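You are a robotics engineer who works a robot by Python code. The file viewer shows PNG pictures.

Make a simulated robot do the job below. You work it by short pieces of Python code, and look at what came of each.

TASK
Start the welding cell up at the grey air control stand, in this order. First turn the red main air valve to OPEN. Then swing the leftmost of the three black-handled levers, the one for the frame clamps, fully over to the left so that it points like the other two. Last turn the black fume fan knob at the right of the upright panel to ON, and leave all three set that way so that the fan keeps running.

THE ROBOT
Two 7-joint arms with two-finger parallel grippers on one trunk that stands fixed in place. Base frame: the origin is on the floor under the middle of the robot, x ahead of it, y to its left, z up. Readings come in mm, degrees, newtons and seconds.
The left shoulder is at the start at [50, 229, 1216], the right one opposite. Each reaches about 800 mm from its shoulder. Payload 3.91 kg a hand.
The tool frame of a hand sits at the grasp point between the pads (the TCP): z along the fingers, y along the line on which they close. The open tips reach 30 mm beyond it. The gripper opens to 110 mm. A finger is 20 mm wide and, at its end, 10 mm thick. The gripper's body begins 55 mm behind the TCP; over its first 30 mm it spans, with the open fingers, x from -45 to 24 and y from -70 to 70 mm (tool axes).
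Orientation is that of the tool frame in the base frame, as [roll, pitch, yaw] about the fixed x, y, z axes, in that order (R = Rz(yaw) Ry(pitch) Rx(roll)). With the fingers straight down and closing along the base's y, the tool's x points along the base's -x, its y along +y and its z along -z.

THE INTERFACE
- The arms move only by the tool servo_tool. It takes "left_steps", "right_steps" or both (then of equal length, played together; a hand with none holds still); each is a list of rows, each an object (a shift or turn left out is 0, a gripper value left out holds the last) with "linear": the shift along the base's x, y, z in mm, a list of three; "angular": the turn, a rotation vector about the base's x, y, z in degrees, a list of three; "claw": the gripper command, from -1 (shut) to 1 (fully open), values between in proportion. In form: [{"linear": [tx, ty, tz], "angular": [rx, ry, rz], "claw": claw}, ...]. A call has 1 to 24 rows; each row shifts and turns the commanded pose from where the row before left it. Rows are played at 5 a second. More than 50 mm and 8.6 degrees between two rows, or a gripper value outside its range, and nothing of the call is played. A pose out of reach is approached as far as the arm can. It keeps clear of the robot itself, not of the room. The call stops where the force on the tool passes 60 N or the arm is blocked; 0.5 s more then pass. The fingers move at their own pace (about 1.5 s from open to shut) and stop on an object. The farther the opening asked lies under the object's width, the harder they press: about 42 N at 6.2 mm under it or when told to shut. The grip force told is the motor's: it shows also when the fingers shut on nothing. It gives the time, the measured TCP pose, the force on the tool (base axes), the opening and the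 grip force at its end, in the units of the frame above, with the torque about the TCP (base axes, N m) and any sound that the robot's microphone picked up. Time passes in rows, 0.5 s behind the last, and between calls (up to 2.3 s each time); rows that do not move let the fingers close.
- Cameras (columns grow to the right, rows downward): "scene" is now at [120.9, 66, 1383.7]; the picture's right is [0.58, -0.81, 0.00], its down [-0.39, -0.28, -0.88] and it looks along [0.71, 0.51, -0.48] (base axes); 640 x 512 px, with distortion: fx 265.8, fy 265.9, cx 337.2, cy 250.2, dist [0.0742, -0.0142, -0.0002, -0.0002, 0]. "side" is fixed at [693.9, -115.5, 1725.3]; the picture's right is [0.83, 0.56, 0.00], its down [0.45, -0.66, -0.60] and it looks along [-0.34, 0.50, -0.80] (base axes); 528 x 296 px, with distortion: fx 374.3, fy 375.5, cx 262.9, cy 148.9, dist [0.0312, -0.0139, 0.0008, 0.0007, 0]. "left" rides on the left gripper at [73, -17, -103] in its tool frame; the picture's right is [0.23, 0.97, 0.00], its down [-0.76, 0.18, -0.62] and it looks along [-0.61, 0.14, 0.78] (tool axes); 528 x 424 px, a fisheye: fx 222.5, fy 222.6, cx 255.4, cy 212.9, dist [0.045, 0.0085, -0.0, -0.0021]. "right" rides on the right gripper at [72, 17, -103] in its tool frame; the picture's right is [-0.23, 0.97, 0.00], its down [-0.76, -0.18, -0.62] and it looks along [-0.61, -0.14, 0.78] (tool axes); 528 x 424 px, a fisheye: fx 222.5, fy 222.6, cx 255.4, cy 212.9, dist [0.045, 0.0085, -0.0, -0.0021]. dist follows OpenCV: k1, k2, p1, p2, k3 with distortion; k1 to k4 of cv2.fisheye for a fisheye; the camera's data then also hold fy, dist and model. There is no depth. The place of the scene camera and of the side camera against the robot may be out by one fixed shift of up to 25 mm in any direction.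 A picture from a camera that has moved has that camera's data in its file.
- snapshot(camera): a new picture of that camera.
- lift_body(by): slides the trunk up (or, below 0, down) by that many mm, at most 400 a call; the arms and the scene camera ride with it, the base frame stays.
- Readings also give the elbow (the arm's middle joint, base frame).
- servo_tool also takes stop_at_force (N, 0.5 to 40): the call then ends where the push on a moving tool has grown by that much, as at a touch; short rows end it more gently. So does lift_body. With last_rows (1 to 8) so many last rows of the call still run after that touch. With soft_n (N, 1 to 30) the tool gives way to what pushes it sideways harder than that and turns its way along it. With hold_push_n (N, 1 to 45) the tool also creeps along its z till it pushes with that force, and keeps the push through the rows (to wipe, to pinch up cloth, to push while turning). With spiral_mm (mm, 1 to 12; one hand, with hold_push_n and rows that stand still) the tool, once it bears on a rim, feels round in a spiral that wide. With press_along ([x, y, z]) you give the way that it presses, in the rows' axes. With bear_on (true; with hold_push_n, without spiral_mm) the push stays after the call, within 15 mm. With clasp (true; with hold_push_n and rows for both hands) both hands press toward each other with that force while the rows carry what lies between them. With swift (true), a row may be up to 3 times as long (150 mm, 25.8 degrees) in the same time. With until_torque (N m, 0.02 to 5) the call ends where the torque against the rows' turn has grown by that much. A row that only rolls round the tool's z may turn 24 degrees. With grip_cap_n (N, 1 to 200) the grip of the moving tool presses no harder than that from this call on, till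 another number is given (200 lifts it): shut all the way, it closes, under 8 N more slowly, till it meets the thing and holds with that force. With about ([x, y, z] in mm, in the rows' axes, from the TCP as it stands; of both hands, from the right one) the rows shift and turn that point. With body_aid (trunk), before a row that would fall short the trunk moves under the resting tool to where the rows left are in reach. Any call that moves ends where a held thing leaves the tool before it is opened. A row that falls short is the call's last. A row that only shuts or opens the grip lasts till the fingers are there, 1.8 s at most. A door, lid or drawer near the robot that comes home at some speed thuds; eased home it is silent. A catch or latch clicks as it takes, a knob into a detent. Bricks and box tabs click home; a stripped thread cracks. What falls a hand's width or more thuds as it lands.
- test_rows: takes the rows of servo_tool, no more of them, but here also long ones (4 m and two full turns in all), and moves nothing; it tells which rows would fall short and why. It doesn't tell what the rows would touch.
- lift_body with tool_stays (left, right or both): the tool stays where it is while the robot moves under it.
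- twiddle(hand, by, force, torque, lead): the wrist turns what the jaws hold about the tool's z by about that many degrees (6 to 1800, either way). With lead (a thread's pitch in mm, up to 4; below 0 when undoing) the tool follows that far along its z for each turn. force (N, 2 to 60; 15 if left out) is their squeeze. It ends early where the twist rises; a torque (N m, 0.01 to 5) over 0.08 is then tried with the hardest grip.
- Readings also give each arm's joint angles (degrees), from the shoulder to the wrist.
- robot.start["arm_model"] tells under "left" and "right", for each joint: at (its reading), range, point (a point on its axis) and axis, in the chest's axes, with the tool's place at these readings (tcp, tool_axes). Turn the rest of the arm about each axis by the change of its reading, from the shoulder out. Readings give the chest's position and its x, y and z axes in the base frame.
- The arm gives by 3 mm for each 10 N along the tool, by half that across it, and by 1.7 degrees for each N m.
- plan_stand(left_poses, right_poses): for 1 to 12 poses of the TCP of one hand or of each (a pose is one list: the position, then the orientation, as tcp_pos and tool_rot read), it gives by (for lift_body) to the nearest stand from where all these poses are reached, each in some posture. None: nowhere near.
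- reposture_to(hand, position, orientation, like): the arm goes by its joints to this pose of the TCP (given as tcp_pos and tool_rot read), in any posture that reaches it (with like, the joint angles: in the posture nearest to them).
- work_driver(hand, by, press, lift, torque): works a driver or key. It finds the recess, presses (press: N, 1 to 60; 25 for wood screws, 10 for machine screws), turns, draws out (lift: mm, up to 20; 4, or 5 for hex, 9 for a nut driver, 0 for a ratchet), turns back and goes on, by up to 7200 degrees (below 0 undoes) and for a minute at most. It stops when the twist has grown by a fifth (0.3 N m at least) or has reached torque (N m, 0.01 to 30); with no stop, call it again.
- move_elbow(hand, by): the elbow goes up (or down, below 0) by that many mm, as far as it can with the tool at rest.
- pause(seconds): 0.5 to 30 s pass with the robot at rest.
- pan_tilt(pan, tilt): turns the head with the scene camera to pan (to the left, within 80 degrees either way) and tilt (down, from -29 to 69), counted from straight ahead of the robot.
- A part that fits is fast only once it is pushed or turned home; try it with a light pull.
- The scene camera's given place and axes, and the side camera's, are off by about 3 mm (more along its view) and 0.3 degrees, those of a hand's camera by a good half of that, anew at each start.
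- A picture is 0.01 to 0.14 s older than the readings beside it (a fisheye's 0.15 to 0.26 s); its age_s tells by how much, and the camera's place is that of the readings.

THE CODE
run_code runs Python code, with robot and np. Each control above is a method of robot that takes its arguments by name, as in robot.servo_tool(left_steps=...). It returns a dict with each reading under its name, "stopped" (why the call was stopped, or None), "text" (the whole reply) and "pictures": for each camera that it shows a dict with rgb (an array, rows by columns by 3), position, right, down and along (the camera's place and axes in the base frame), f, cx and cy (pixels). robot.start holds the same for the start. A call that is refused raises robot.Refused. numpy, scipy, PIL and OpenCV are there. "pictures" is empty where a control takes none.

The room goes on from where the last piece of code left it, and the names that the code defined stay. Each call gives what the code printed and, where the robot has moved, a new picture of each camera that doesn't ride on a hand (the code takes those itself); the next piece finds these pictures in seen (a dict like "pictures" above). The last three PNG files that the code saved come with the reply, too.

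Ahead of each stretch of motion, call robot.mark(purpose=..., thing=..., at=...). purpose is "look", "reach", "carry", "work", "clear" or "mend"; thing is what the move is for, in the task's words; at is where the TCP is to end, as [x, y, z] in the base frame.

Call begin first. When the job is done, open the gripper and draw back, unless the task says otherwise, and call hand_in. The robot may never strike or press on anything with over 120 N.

Request:
begin()

```text
The code runs in /workdir/runs/start0.
clock: 0.0
left_tcp_pos: [364.5, 456.6, 1251.5]
left_tool_rot: [179.9, 0.0, 179.9]
left_wrist_force: [-0.2, 0.1, 0.4]
left_torque: [0.02, 0.02, 0.0]
left_gripper_width: 109.9
left_gripper_force: 0.0
left_joint angles: [-1.1, 120.6, 15.2, 93.0, 121.9, -100.3, 10.5]
left_elbow: [72.1, 491.2, 1378.6]
right_tcp_pos: [415.3, 23.4, 1217.0]
right_tool_rot: [179.9, 0.0, 180.0]
right_wrist_force: [-0.3, -0.1, 0.2]
right_torque: [-0.03, -0.01, 0.01]
right_gripper_width: 110.3
right_gripper_force: 0.0
right_joint angles: [106.5, 7.9, -75.5, 83.0, -75.1, 108.0, -100.4]
right_elbow: [346.8, -250.5, 1307.5]
trunk travel left (down, up): [-436.0, 67.0]
chest position: [0.5, 0.2, 1215.8]
chest axes: [[1.0, -0.0002, 0.0], [0.0002, 1.0, 0.0], [0.0, 0.0, 1.0]]
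head pan, tilt: [35.8, 28.7]
at 0 s; pictures: scene, side
```

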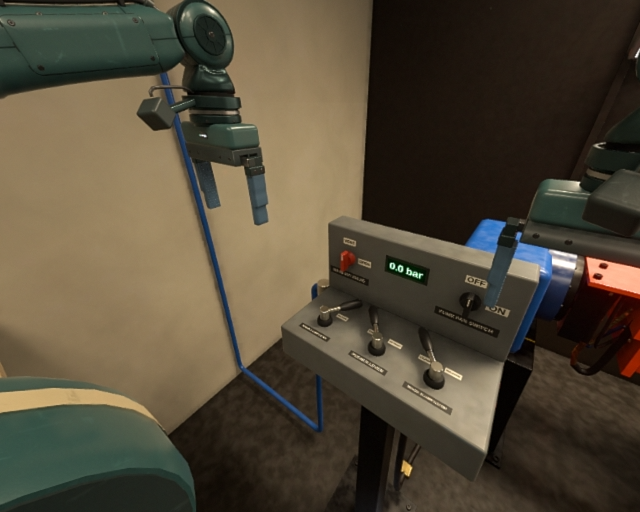

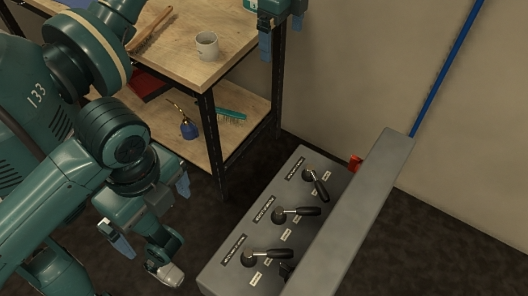

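```python
from PIL import Image
import cv2, json
print(robot.start.keys())
print(robot.start['arm_model'])
P0={}
for c in ['scene','side','left','right']:
    r=robot.snapshot(camera=c)
    p=r['pictures'][c]; P0[c]=p
    print(c,{k:v for k,v in p.items() if k!='rgb'})
def crop(p,box,s,name):
    im=Image.fromarray(p['rgb']).crop(box); im=im.resize((im.width*s,im.height*s),Image.BICUBIC); im.save(name)
crop(P0['scene'],(270,200,550,490),4,'a.png')
crop(P0['left'],(0,0,528,424),2,'b.png')
crop(P0['right'],(0,0,528,424),2,'c.png')
```

```text
dict_keys(['stopped', 'text', 'clock', 'left_tcp_pos', 'left_tool_rot', 'left_wrist_force', 'left_torque', 'left_gripper_width', 'left_gripper_force', 'left_joint angles', 'left_elbow', 'right_tcp_pos', 'right_tool_rot', 'right_wrist_force', 'right_torque', 'right_gripper_width', 'right_gripper_force', 'right_joint angles', 'right_elbow', 'trunk travel left (down, up)', 'chest position', 'chest axes', 'head pan, tilt', 'pictures', 'arm_model'])
{'left': {'at': [-1.11, 120.63, 15.22, 93.01, 121.89, -100.33, 10.53], 'range': [[-66.0, 170.0], [-23.0, 147.0], [-147.0, 147.0], [2.0, 144.0], [-164.0, 164.0], [-115.0, 115.0], [-172.0, 172.0]], 'point': [[50.0, 164.6, 0.0], [50.0, 229.0, 0.0], [50.9, 309.0, 47.4], [72.4, 493.1, 162.0], [166.5, 493.0, 189.7], [363.8, 456.5, 226.4], [363.9, 456.5, 171.4]], 'axis': [[0.0, -1.0, 0.0], [0.9998, 0.0, -0.0194], [-0.0099, -0.8605, -0.5094], [0.2463, 0.4916, -0.8353], [-0.9673, 0.1787, -0.18], [-0.1817, -0.9833, 0.0001], [-0.0007, 0.0003, 1.0]], 'slides': [False, False, False, False, False, False, False], 'tcp': [364.0, 456.5, 36.4], 'tool_axes': [[-1.0, -0.0011, -0.0007], [-0.0011, 1.0, -0.0003], [0.0007, -0.0003, -1.0]]}, 'right': {'at': [106.46, 7.88, -75.48, 83.02, -75.08, 108.04, -100.37], 'range':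 [[-66.0, 170.0], [-23.0, 147.0], [-147.0, 147.0], [2.0, 144.0], [-164.0, 164.0], [-115.0, 115.0], [-172.0, 172.0]], 'point': [[50.0, -164.6, 0.0], [50.0, -229.0, 0.0], [138.3, -241.8, 26.1], [345.6, -252.3, 92.6], [380.8, -167.6, 127.2], [415.7, 23.2, 190.5], [415.7, 23.2, 135.5]], 'axis': [[0.0, -1.0, 0.0], [0.2834, 0.0, -0.959], [0.9499, -0.1372, 0.2807], [-0.3073, -0.2483, 0.9186], [0.1713, 0.9352, 0.3101], [-0.9836, 0.1802, 0.0], [0.0001, 0.0004, -1.0]], 'slides': [False, False, False, False, False, False, False], 'tcp': [415.7, 23.2, 0.5], 'tool_axes': [[-1.0, 0.0002, -0.0001], [0.0002, 1.0, 0.0004], [0.0001, 0.0004, -1.0]]}}
scene {'position': array([ 120.9,   66. , 1383.7]), 'right': array([ 0.5845, -0.8114,  0.    ]), 'down': array([-0.3896, -0.2806, -0.8772]), 'along': array([ 0.7118,  0.5127, -0.4802]), 'f': 265.8, 'cx': 337.2, 'cy': 250.2, 'fy': 265.9, 'dist': array([ 0.0742, -0.0142, -0.0002, -0.0002,  0.    ]), 'model': 'radial', 'age_s': 0.043}
side {'position': array([ 693.9, -115.5, 1725.3]), 'right': array([0.8261, 0.5635, 0.    ]), 'down': array([ 0.4511, -0.6613, -0.5993]), 'along': array([-0.3377,  0.4951, -0.8005]), 'f': 374.3, 'cx': 262.9, 'cy': 148.9, 'fy': 375.5, 'dist': array([ 0.0312, -0.0139,  0.0008,  0.0007,  0.    ]), 'model': 'radial', 'age_s': 0.084}
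left {'position': array([ 292.1,  439.4, 1356.7]), 'right': array([-0.2282,  0.9736,  0.    ]), 'down': array([0.7608, 0.1783, 0.624 ]), 'along': array([ 0.6075,  0.1424, -0.7815]), 'f': 222.5, 'cx': 255.4, 'cy': 212.9, 'fy': 222.6, 'dist': array([ 0.045 ,  0.0085, -0.    , -0.0021]), 'model': 'fisheye', 'age_s': 0.173}
right {'position': array([ 341.2,   40.5, 1318.2]), 'right': array([0.2274, 0.9739, 0.0011]), 'down': array([ 0.7609, -0.1784,  0.6239]), 'along': array([ 0.6077, -0.141 , -0.7814]), 'f': 222.5, 'cx': 255.4, 'cy': 212.9, 'fy': 222.6, 'dist': array([ 0.045 ,  0.0085, -0.    , -0.0021]), 'model': 'fisheye', 'age_s': 0.217}
at 0 s; pictures: a.png, b.png, c.png
```

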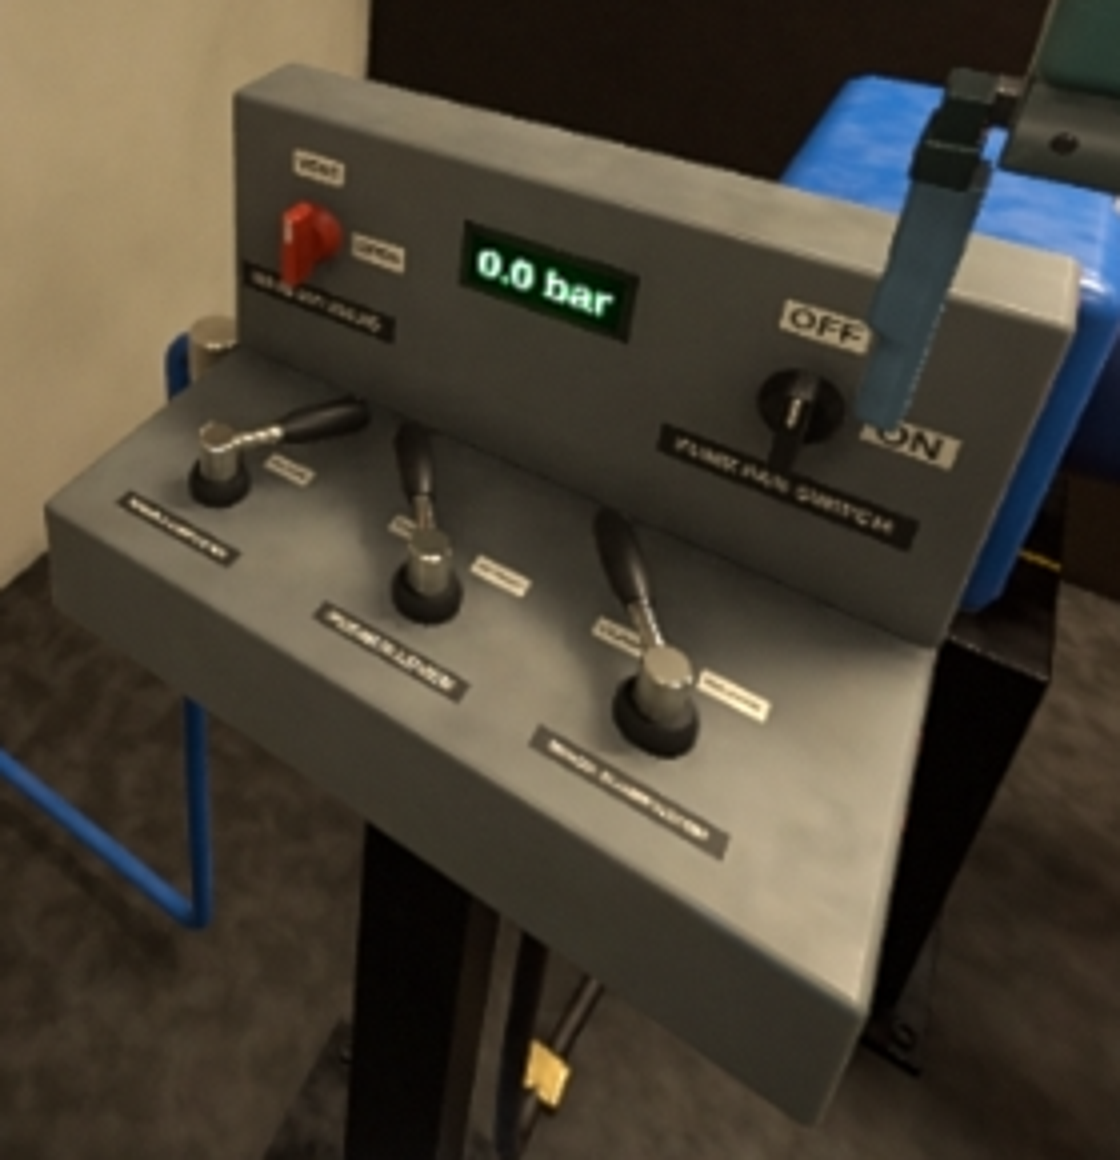

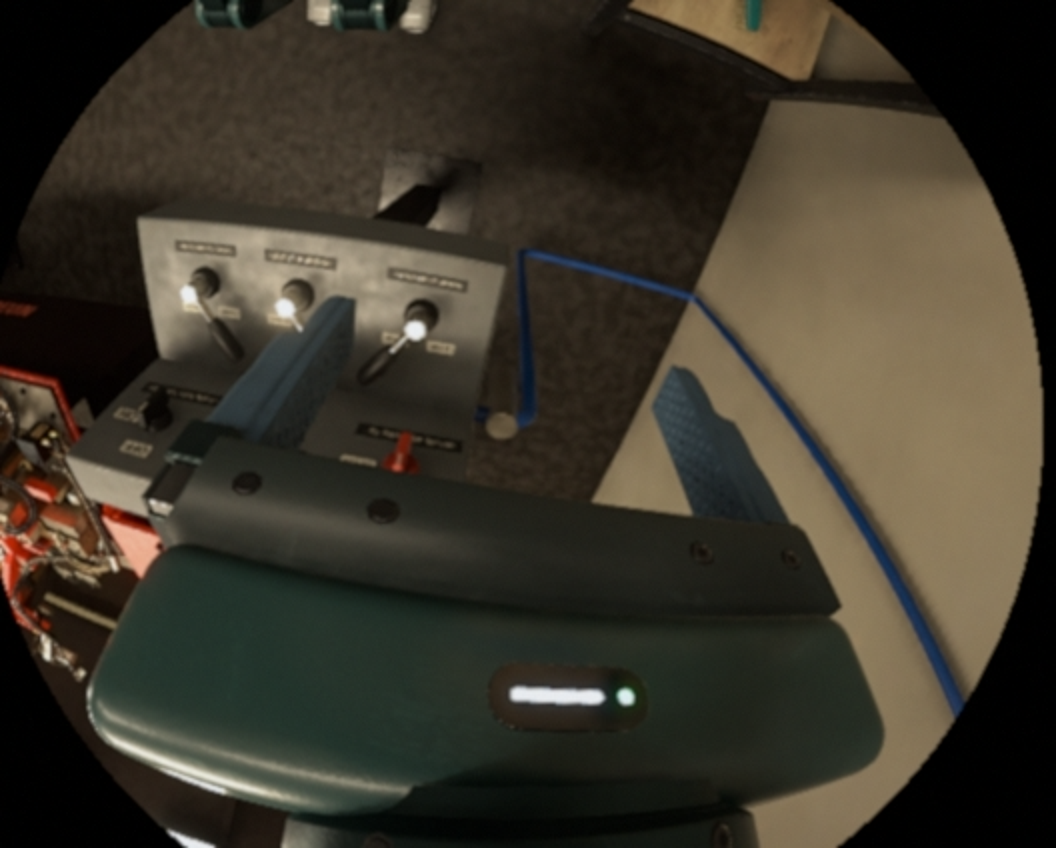

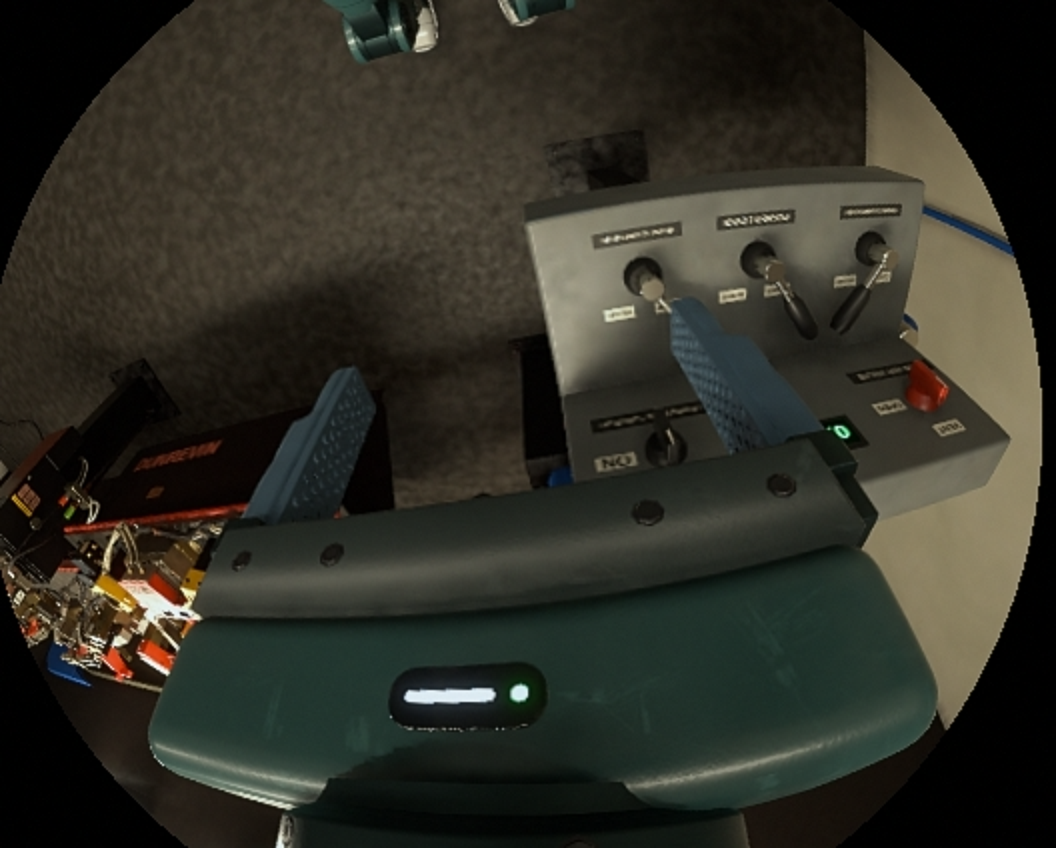

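```python
from PIL import ImageDraw
def avg(c,n=6):
    ps=[robot.snapshot(camera=c)['pictures'][c] for _ in range(n)]
    p=dict(ps[-1]); p['rgb']=np.mean([q['rgb'].astype(float) for q in ps],0).round().astype(np.uint8); return p
for c in ['scene','side','left','right']: P0[c]=avg(c,4)
def crop(p,box,s,name,gamma=0.75,pts=None,step=10):
    a=(255*(p['rgb']/255.)**gamma).astype(np.uint8)
    im=Image.fromarray(a).crop(box); im=im.resize((im.width*s,im.height*s),Image.BICUBIC)
    d=ImageDraw.Draw(im)
    for x in range((box[0]//step+1)*step,box[2],step):
        X=(x-box[0]+.5)*s; d.line([(X,0),(X,6)],fill=(255,255,0)); d.text((X-8,7),str(x),fill=(255,255,0))
    for y in range((box[1]//step+1)*step,box[3],step):
        Y=(y-box[1]+.5)*s; d.line([(0,Y),(6,Y)],fill=(255,255,0)); d.text((8,Y-5),str(y),fill=(255,255,0))
    if pts is not None:
        for q in pts:
            X=(q[0]-box[0]+.5)*s;Y=(q[1]-box[1]+.5)*s
            d.ellipse([X-1.5,Y-1.5,X+1.5,Y+1.5],fill=(0,255,255))
    im.save(name)
crop(P0['side'],(190,110,430,296),5,'a.png')
crop(P0['left'],(25,90,275,270),5,'b.png')
crop(P0['right'],(255,75,515,265),5,'c.png')
print(robot.snapshot(camera='scene')['text'])
```

```text
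taken
at 0 s; pictures: a.png, b.png, c.png
```

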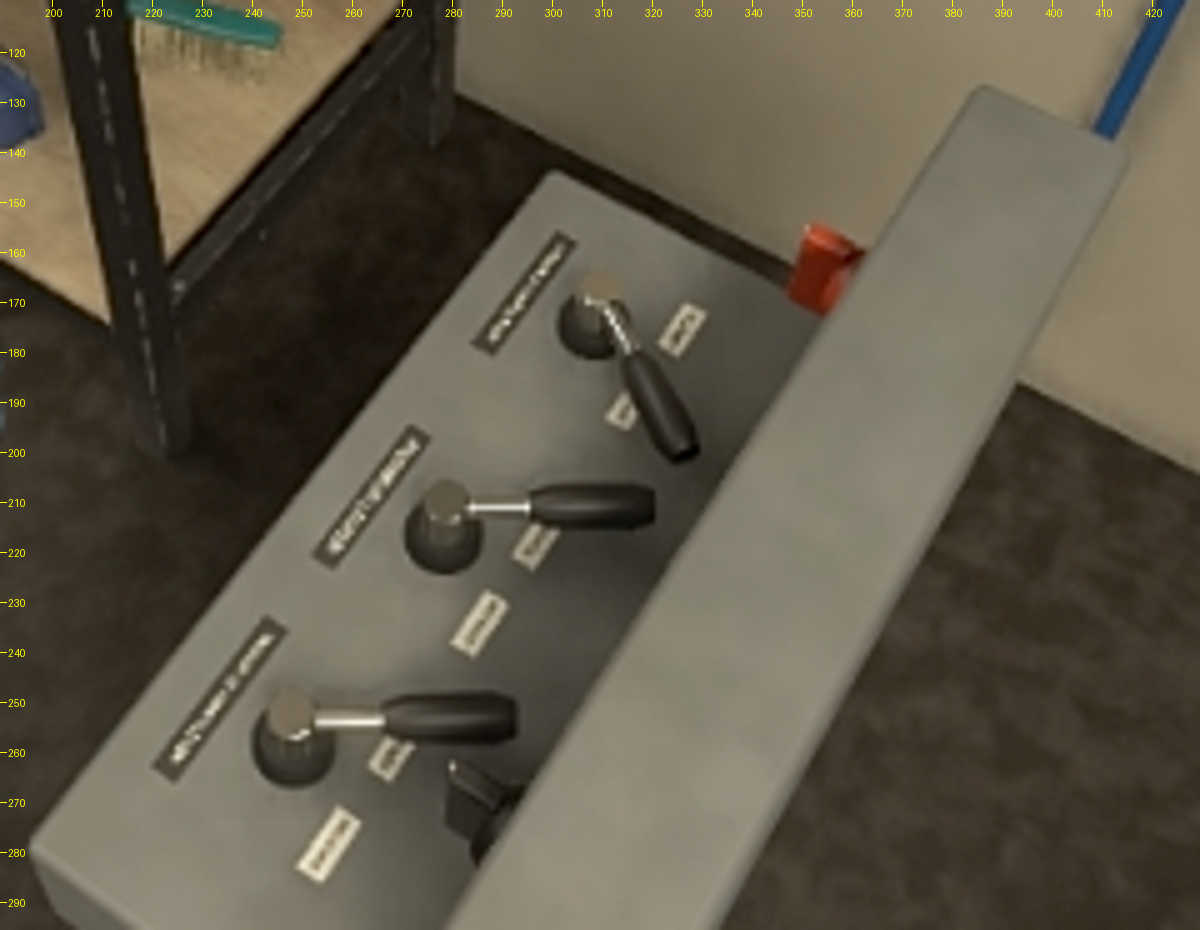

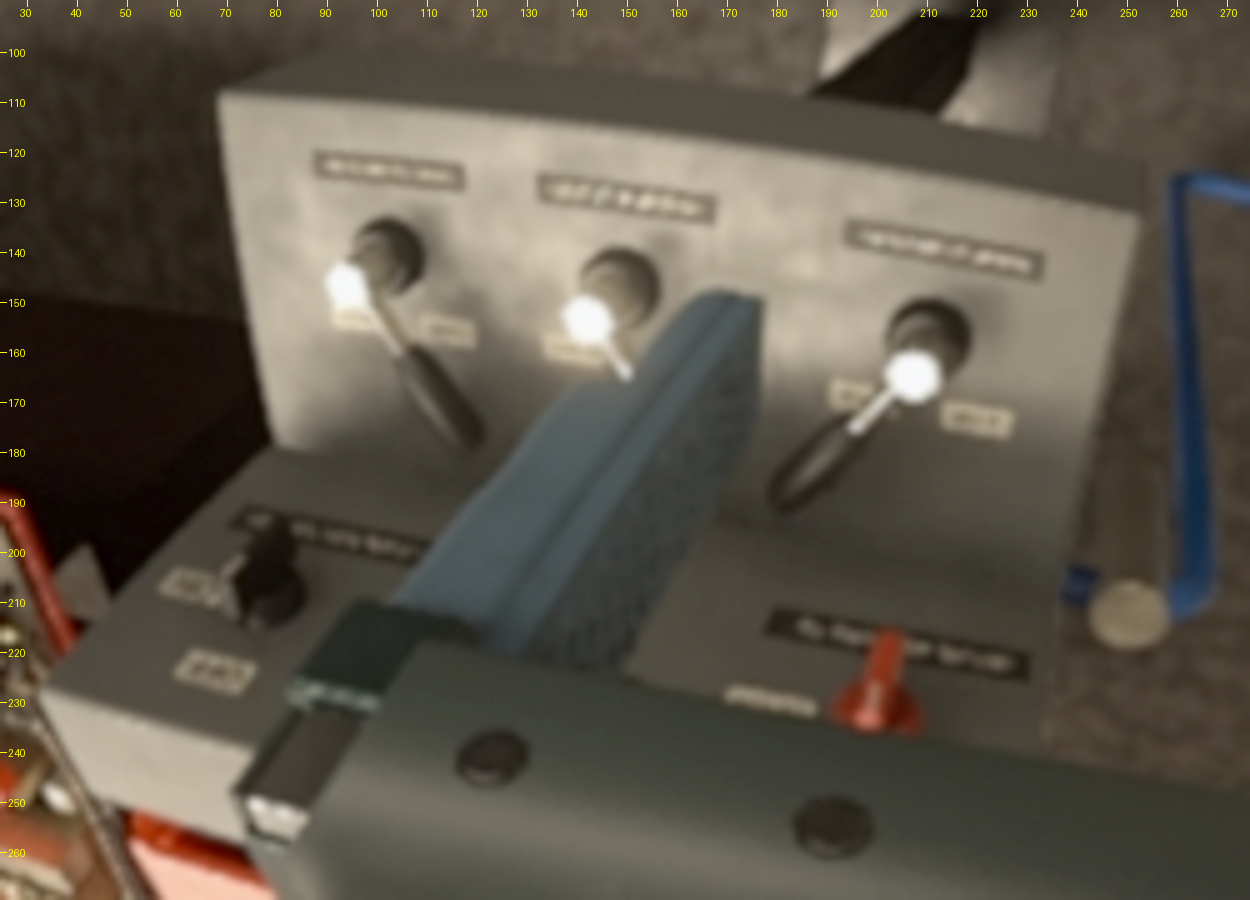

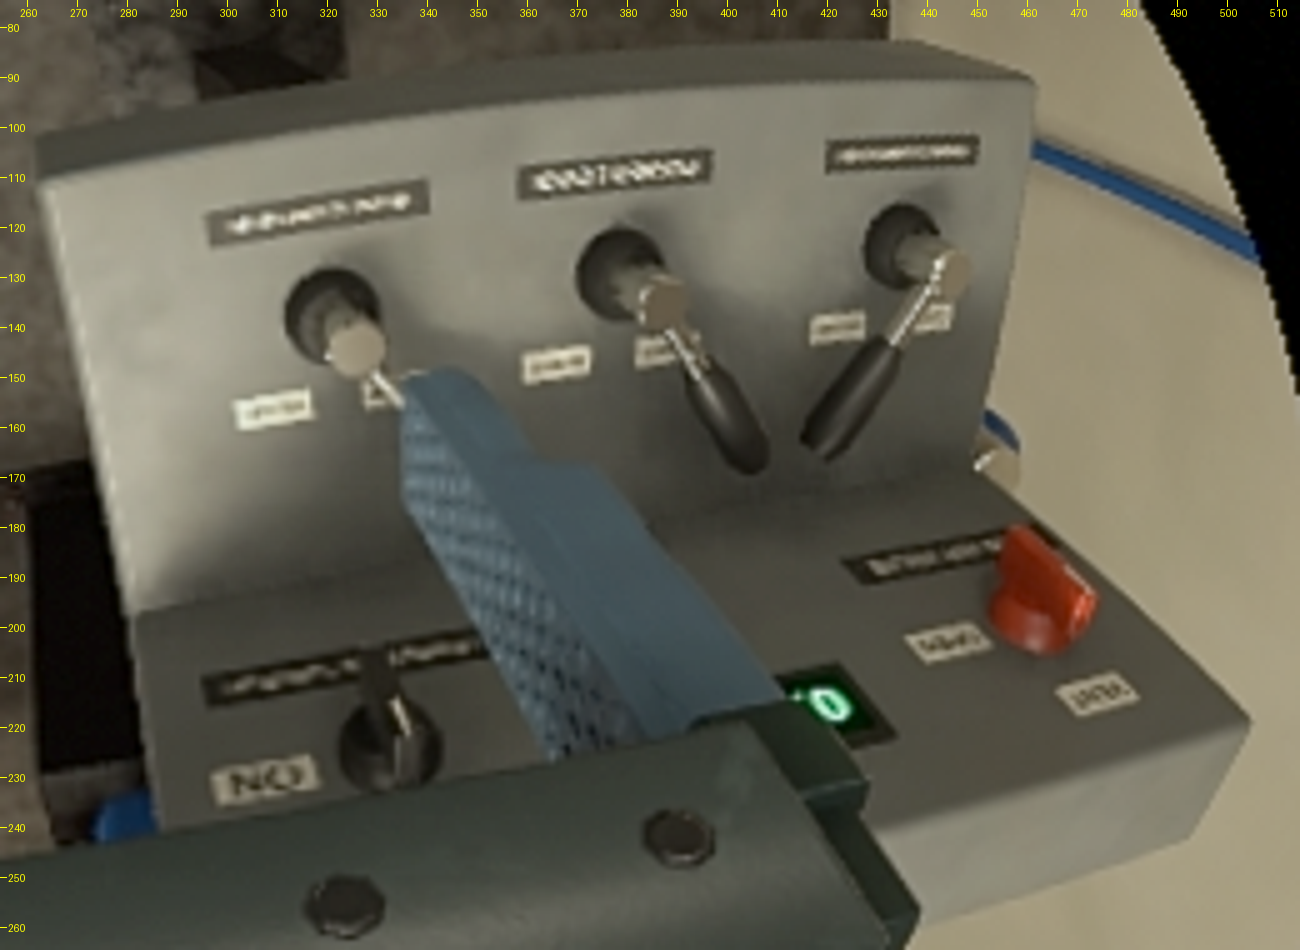

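```python
crop(P0['scene'],(275,205,415,385),7,'a.png')
crop(P0['scene'],(395,250,545,490),5,'b.png')
```

```text
at 0 s; pictures: a.png, b.png
```

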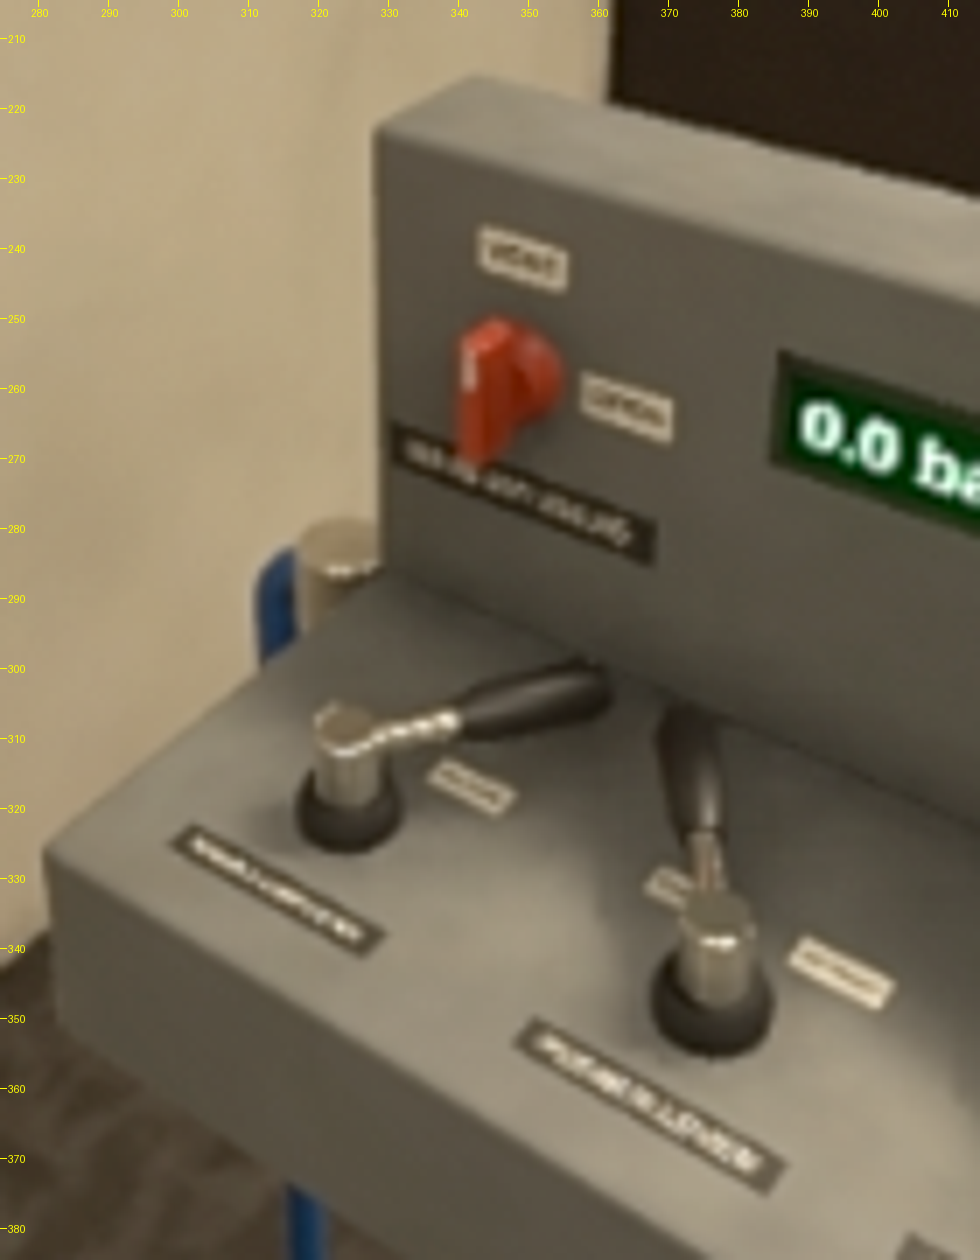

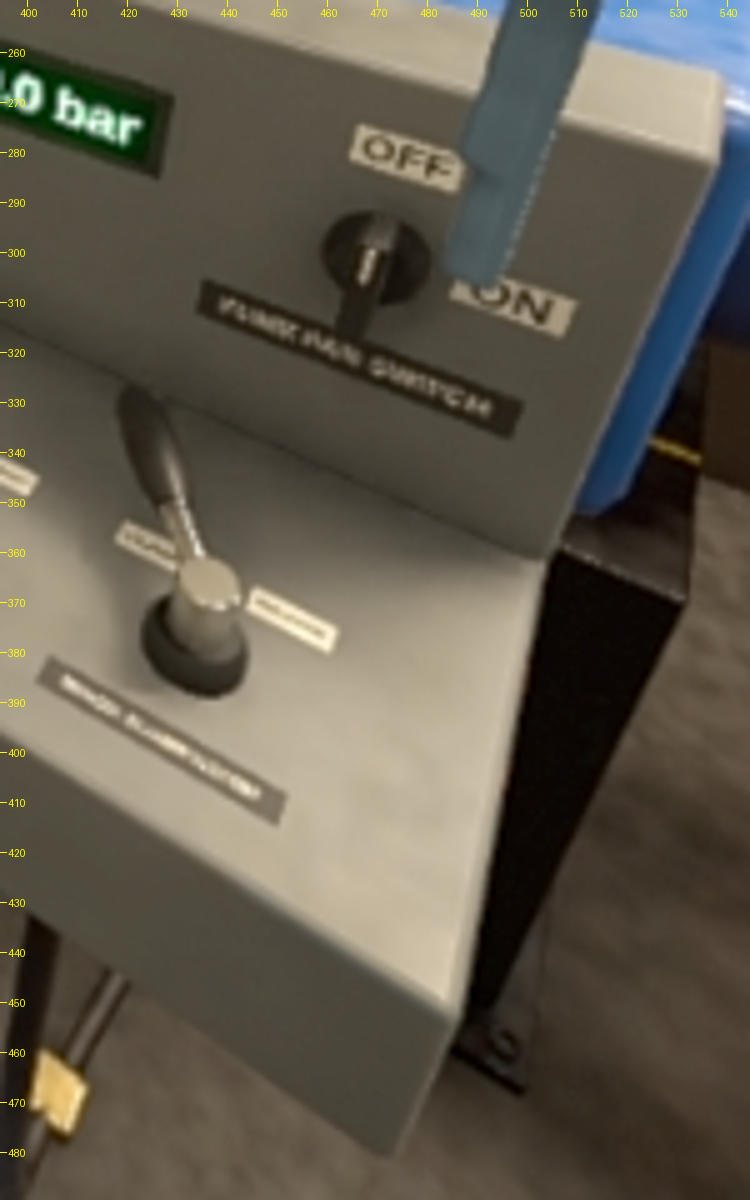

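```python
from scipy.optimize import least_squares
from scipy.spatial.transform import Rotation as Rot
np.set_printoptions(precision=1,suppress=True,linewidth=150)
def proj(p,X,dp=np.zeros(3),dr=np.zeros(3)):
    X=np.atleast_2d(X).astype(float)
    R=np.array([p['right'],p['down'],p['along']])@Rot.from_rotvec(np.radians(dr)).as_matrix().T
    c=(X-p['position']-dp)@R.T
    k=p['dist']
    if p['model']=='fisheye':
        r=np.hypot(c[:,0],c[:,1]); th=np.arctan2(r,c[:,2]); td=th*(1+k[0]*th**2+k[1]*th**4+k[2]*th**6+k[3]*th**8)
        x=c[:,0]/r*td;y=c[:,1]/r*td
    else:
        a=c[:,0]/c[:,2];b=c[:,1]/c[:,2];r2=a*a+b*b;f=1+k[0]*r2+k[1]*r2**2+k[4]*r2**3
        x=a*f+2*k[2]*a*b+k[3]*(r2+2*a*a);y=b*f+k[2]*(r2+2*b*b)+2*k[3]*a*b
    return np.c_[p['f']*x+p['cx'],p['fy']*y+p['cy']]
def cv(b,s,d): return {k:np.array([b[0]+v[0]/s-.5,b[1]+v[1]/s-.5]) for k,v in d.items()}
O={}
O['side']=cv((190,110),5,dict(h1=(598,287),h2=(447,499),h3=(291,713),t1=(686,455),s1=(634,353),t2=(655,506),s2=(530,507),t3=(517,717),s3=(384,720),FL=(553,169),FR=(28,847),UFL=(982,84),UBL=(1130,150),L1=(524,293),L2=(371,497),L3=(220,699),l1l=(682,330),l2r=(479,624),l3r=(328,845)))
O['left']=cv((25,90),5,dict(h1=(913,376),h2=(588,319),h3=(346,286),t1=(778,502),s1=(851,432),t3=(476,441),s3=(405,350),FL=(1140,214),FR=(219,94),L1=(944,250),L2=(627,198),L3=(390,171),l1l=(977,420),UFR=(42,688),BR=(274,445),OFF=(215,671),LM=(898,645),rw=(874,700),bw=(230,578)))
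O['right']=cv((255,75),5,dict(h1=(950,272),h2=(663,301),h3=(357,349),t1=(815,450),s1=(890,342),t2=(755,467),s2=(702,370),FL=(1035,80),FR=(38,186),L1=(902,154),L2=(614,174),L3=(318,213),l2r=(556,364),l3r=(273,410),l1r=(837,327),UFL=(1250,720),UBL=(1190,838),BR=(133,615),VENT=(1097,694),OPEN=(947,642),ON=(265,780),rw=(1078,580),bw=(399,714)))
O['scene']=cv((275,205),7,dict(h1=(346,727),h2=(716,918),t1=(605,685),s1=(458,718),t2=(682,712),s2=(705,830),FL=(43,850),UFL=(374,128),UBL=(478,74),L1=(278,890),L2=(650,1105),l1r=(472,787),l2r=(841,972),VENT=(523,259),OPEN=(627,406),LM=(523,493),rw=(469,368)))
O['scene'].update(cv((395,250),5,dict(h3=(209,580),t3=(138,388),s3=(172,500),FR=(458,1018),BR=(546,560),UFR=(716,162),L3=(161,740),l3r=(292,620),OFF=(408,159),ON=(513,303),bw=(369,265))))
def bundle(O,P,sig):
    cams=list(O); names=sorted({k for c in cams for k in O[c] if sum(k in O[d] for d in cams)>1})
    def res(x):
        X=dict(zip(names,x[6*len(cams):].reshape(-1,3))); r=[]
        for i,c in enumerate(cams):
            dp=x[6*i:6*i+3];dr=x[6*i+3:6*i+6]
            ks=[k for k in O[c] if k in X]
            r+=list(((proj(P[c],[X[k] for k in ks],dp,dr)-np.array([O[c][k] for k in ks]))/0.5).ravel())
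            r+=list(dp/sig[c][0])+list(dr/sig[c][1])
        return np.array(r)
    x0=np.r_[np.zeros(6*len(cams)),np.tile([500,250,1000.],len(names))]
    s=least_squares(res,x0,loss='soft_l1')
    X=dict(zip(names,s.x[6*len(cams):].reshape(-1,3)))
    C={c:(s.x[6*i:6*i+3],s.x[6*i+3:6*i+6]) for i,c in enumerate(cams)}
    return X,C
X,C=bundle(O,P0,dict(scene=(15,.3),side=(15,.3),left=(2,.2),right=(2,.2)))
print(C)
for k in X: print(k,X[k],[ (c,float(np.round(np.linalg.norm(proj(P0[c],X[k],*C[c])[0]-O[c][k]),1))) for c in O if k in O[c]])
```

```text
{'side': (array([ 3.8, 16.8, -4.7]), array([-0.1, -0.1,  0.1])), 'left': (array([-0.6,  0.2, -1.4]), array([0., 0., 0.])), 'right': (array([ 0.4, -0.6,  1.8]), array([ 0. ,  0. , -0.1])), 'scene': (array([ 5.3, 14.6, -5.5]), array([ 0.3, -0. , -0.1]))}
BR [623.6  32.  919.7] [('left', 0.3), ('right', 0.1), ('scene', 0.3)]
FL [431.9 467.1 917. ] [('side', 0.4), ('left', 0.5), ('right', 0.3), ('scene', 0.2)]
FR [433.7  31.2 914. ] [('side', 0.5), ('left', 0.2), ('right', 0.2), ('scene', 0.2)]
L1 [462.9 390.4 917.8] [('side', 0.4), ('left', 0.2), ('right', 0.3), ('scene', 0.2)]
L2 [463.  250.  916.2] [('side', 0.4), ('left', 0.4), ('right', 0.1), ('scene', 0.3)]
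L3 [463.2 129.6 915.2] [('side', 0.3), ('left', 0.4), ('right', 0.3), ('scene', 0.6)]
LM [623.  400.2 982.4] [('left', 0.2), ('scene', 0.2)]
OFF [ 621.6  114.2 1081.2] [('left', 0.2), ('scene', 0.2)]
ON [ 627.    69.3 1030.9] [('right', 0.4), ('scene', 0.3)]
OPEN [ 622.5  356.6 1036.8] [('right', 0.0), ('scene', 0.1)]
UBL [ 687.2  466.6 1118.5] [('side', 0.1), ('right', 0.3), ('scene', 0.6)]
UFL [ 623.6  467.8 1116.1] [('side', 0.1), ('right', 0.1), ('scene', 0.1)]
UFR [ 626.8   30.4 1111.8] [('left', 0.0), ('scene', 0.0)]
VENT [ 621.2  400.8 1083.5] [('right', 0.2), ('scene', 0.2)]
bw [ 588.2  114.3 1052.6] [('left', 2.3), ('right', 0.3), ('scene', 0.2)]
h1 [501.9 390.1 957.8] [('side', 0.3), ('left', 0.3), ('right', 0.4), ('scene', 0.5)]
h2 [502.  251.  956.1] [('side', 0.4), ('left', 0.3), ('right', 0.4), ('scene', 0.1)]
h3 [502.6 130.1 956.5] [('side', 0.2), ('left', 0.2), ('right', 0.1), ('scene', 0.2)]
l1l [539.7 416.5 917.7] [('side', 0.0), ('left', 0.0)]
l1r [540.5 365.8 916.7] [('right', 0.1), ('scene', 0.1)]
l2r [539.5 224.4 917.7] [('side', 0.1), ('right', 0.1), ('scene', 0.2)]
l3r [539.5 104.1 916.5] [('side', 0.1), ('right', 0.3), ('scene', 0.2)]
rw [ 588.3  401.1 1054.3] [('left', 0.1), ('right', 0.2), ('scene', 0.2)]
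s1 [533.8 367.1 953.1] [('side', 0.7), ('left', 1.0), ('right', 0.8), ('scene', 0.3)]
s2 [534.6 272.3 952.5] [('side', 0.5), ('right', 0.4), ('scene', 0.3)]
s3 [535.1 153.1 950.2] [('side', 0.6), ('left', 0.4), ('scene', 0.6)]
t1 [580.1 336.1 950.5] [('side', 0.2), ('left', 0.2), ('right', 0.2), ('scene', 0.2)]
t2 [581.9 304.8 952. ] [('side', 0.4), ('right', 0.3), ('scene', 0.7)]
t3 [581.7 184.7 951.3] [('side', 0.1), ('left', 2.1), ('scene', 1.3)]
at 0 s; pictures: none, as the robot has not moved
```

```python
S=robot.start
def Rof(rpy): return Rot.from_euler('xyz',rpy,degrees=True)
def pose(r,h): return np.array(r[h+'_tcp_pos'],float),Rof(r[h+'_tool_rot'])
pl,Rl=pose(S,'left')
box=np.array([[x,y,z] for x in(-45,24) for y in(-70,70) for z in(-55,-85)]+[[x,y,30] for x in(-10,10) for y in (-65,-55,55,65)]+[[73,-17,-103]])
crop(P0['scene'],(125,40,290,235),6,'a.png',pts=proj(P0['scene'],pl+Rl.apply(box),*C['scene']))
def knobpts(y,z,xf=588,xs=613,L=25,w=6,rs=21,ang=0):
    q=[[x,a,b] for x in(xf,) for a in(-w,w) for b in(-L,L)]+[[623.5,rs*np.cos(t),rs*np.sin(t)] for t in np.linspace(0,2*np.pi,24,endpoint=False)]
    return Rot.from_rotvec([np.radians(ang),0,0]).apply(q)+[0,y,z]
ims=[]
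for K in [(400.5,1037),(114,1035)]:
    row=[]
    for c in ['scene','side','left','right']:
        q=proj(P0[c],knobpts(*K),*C[c]); m=q.mean(0).astype(int)
        crop(P0[c],(m[0]-22,m[1]-22,m[0]+22,m[1]+22),8,'t.png',pts=q,gamma=0.6); row.append(np.array(Image.open('t.png')))
    ims.append(np.hstack(row))
Image.fromarray(np.vstack(ims)).save('b.png')
import os; os.remove('t.png')
```

```text
at 0 s; pictures: a.png, b.png
```

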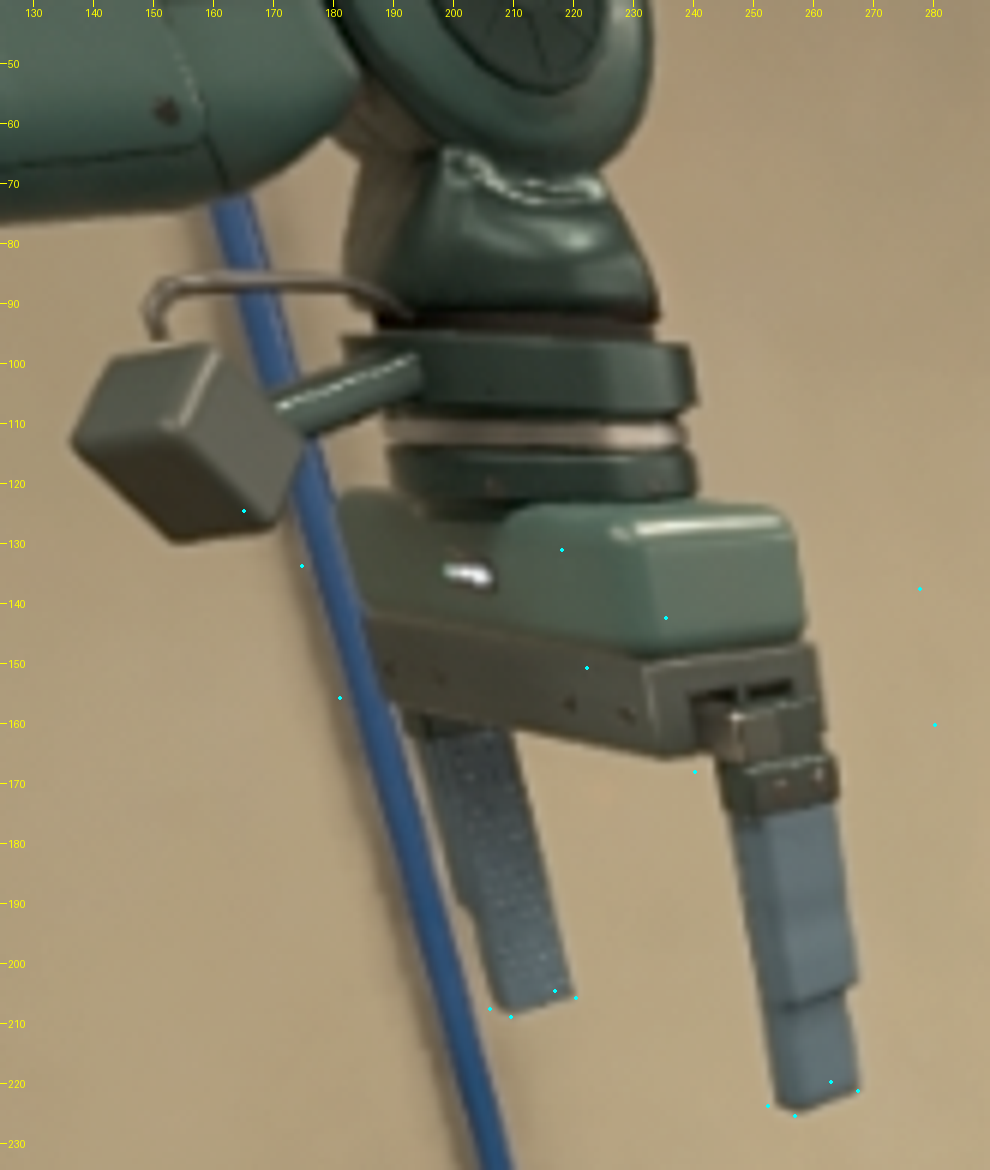

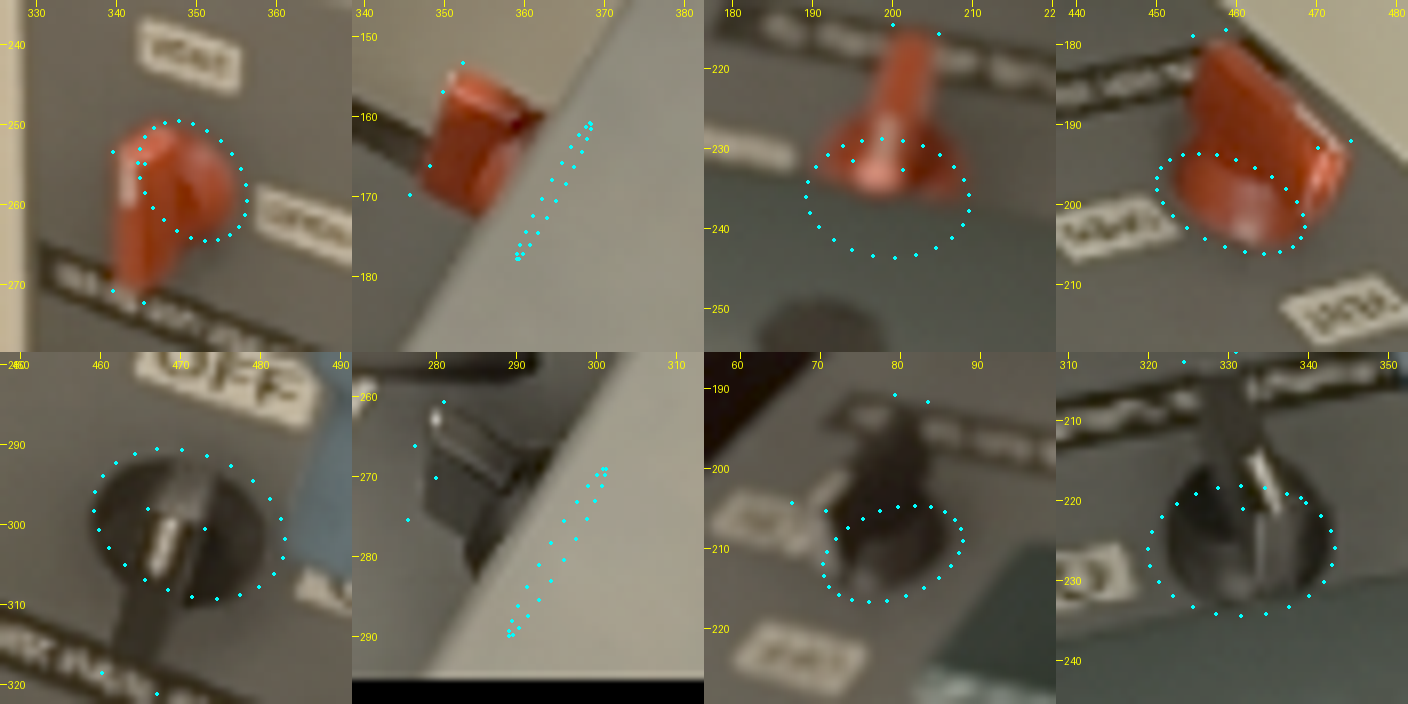

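```python
def ray(p,uv,dp=np.zeros(3),dr=np.zeros(3)):
    K=np.array([[p['f'],0,p['cx']],[0,p['fy'],p['cy']],[0,0,1.]]); q=np.array([[uv]],float)
    n=(cv2.fisheye.undistortPoints(q,K,np.array(p['dist'],float)) if p['model']=='fisheye' else cv2.undistortPoints(q,K,np.array(p['dist'],float)))[0,0]
    d=Rot.from_rotvec(np.radians(dr)).apply(n[0]*p['right']+n[1]*p['down']+p['along'])
    return p['position']+dp,d/np.linalg.norm(d)
def hit(p,uv,ax,val,*c):
    o,d=ray(p,uv,*c); return o+d*(val-o[ax])/d[ax]
ft=hit(P0['side'],(223,200),2,0,*C['side']); print('bench foot',ft, 'top',hit(P0['side'],(201,86),1,ft[1]-30,*C['side']))
print('wall',hit(P0['side'],(330,154),2,0,*C['side']))
def rv(v): return Rot.from_rotvec(np.radians(np.array(v,float)))
def Rt(tilt,yaw=0):
    t=np.radians(tilt); z=np.array([np.cos(t),0,-np.sin(t)]); y=np.array([0,1.,0])
    return rv([0,0,yaw])*Rot.from_matrix(np.c_[np.cross(y,z),y,z])
def rows(poses,p0,R0,claws=None):
    out=[]
    for i,(p,R) in enumerate(poses):
        d={'linear':[float(a) for a in p-p0],'angular':[float(a) for a in np.degrees((R*R0.inv()).as_rotvec())]}
        if claws is not None and claws[i] is not None: d['claw']=float(claws[i])
        out.append(d); p0,R0=p,R
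    return out
def arc(p,R,c,axis,angs):
    return [(c+rv(np.array(axis)*a).apply(p-c),rv(np.array(axis)*a)*R) for a in angs]
VAL=np.array([600,400.5,1037.5]); FAN=np.array([602,114,1035.5]); PIV=np.array([502,390.1,951.])
for tilt in (15,25,35):
    R=Rt(tilt); p=VAL-R.apply([0,0,22])
    ps=[(p-R.apply([0,0,60]),R),(p,R)]+arc(p,R,VAL,[1,0,0],np.arange(10,101,10))
    t=robot.test_rows(left_steps=rows(ps,pl,Rl)); print(tilt,p,t['text'])
print(t.keys())
```

```text
bench foot [ -9.7 570.    0. ] top [ 11.  540.  842.5]
wall [ 308.8 1145.2    0. ]
15 [ 578.7  400.5 1043.2] every row is in reach
25 [ 580.1  400.5 1046.8] every row is in reach
35 [ 582.   400.5 1050.1] left hand would fall short: row 11, 12 (row 11: joint 1, 2 at its end (1 is at the shoulder); short by 4.0 mm and 6.0 degrees; another posture of the arm reaches the last pose; with body_aid the robot looks for a place from which the rows are in reach)
dict_keys(['stopped', 'text', 'left hand would fall short', 'pictures'])
at 0 s; pictures: scene, side
```

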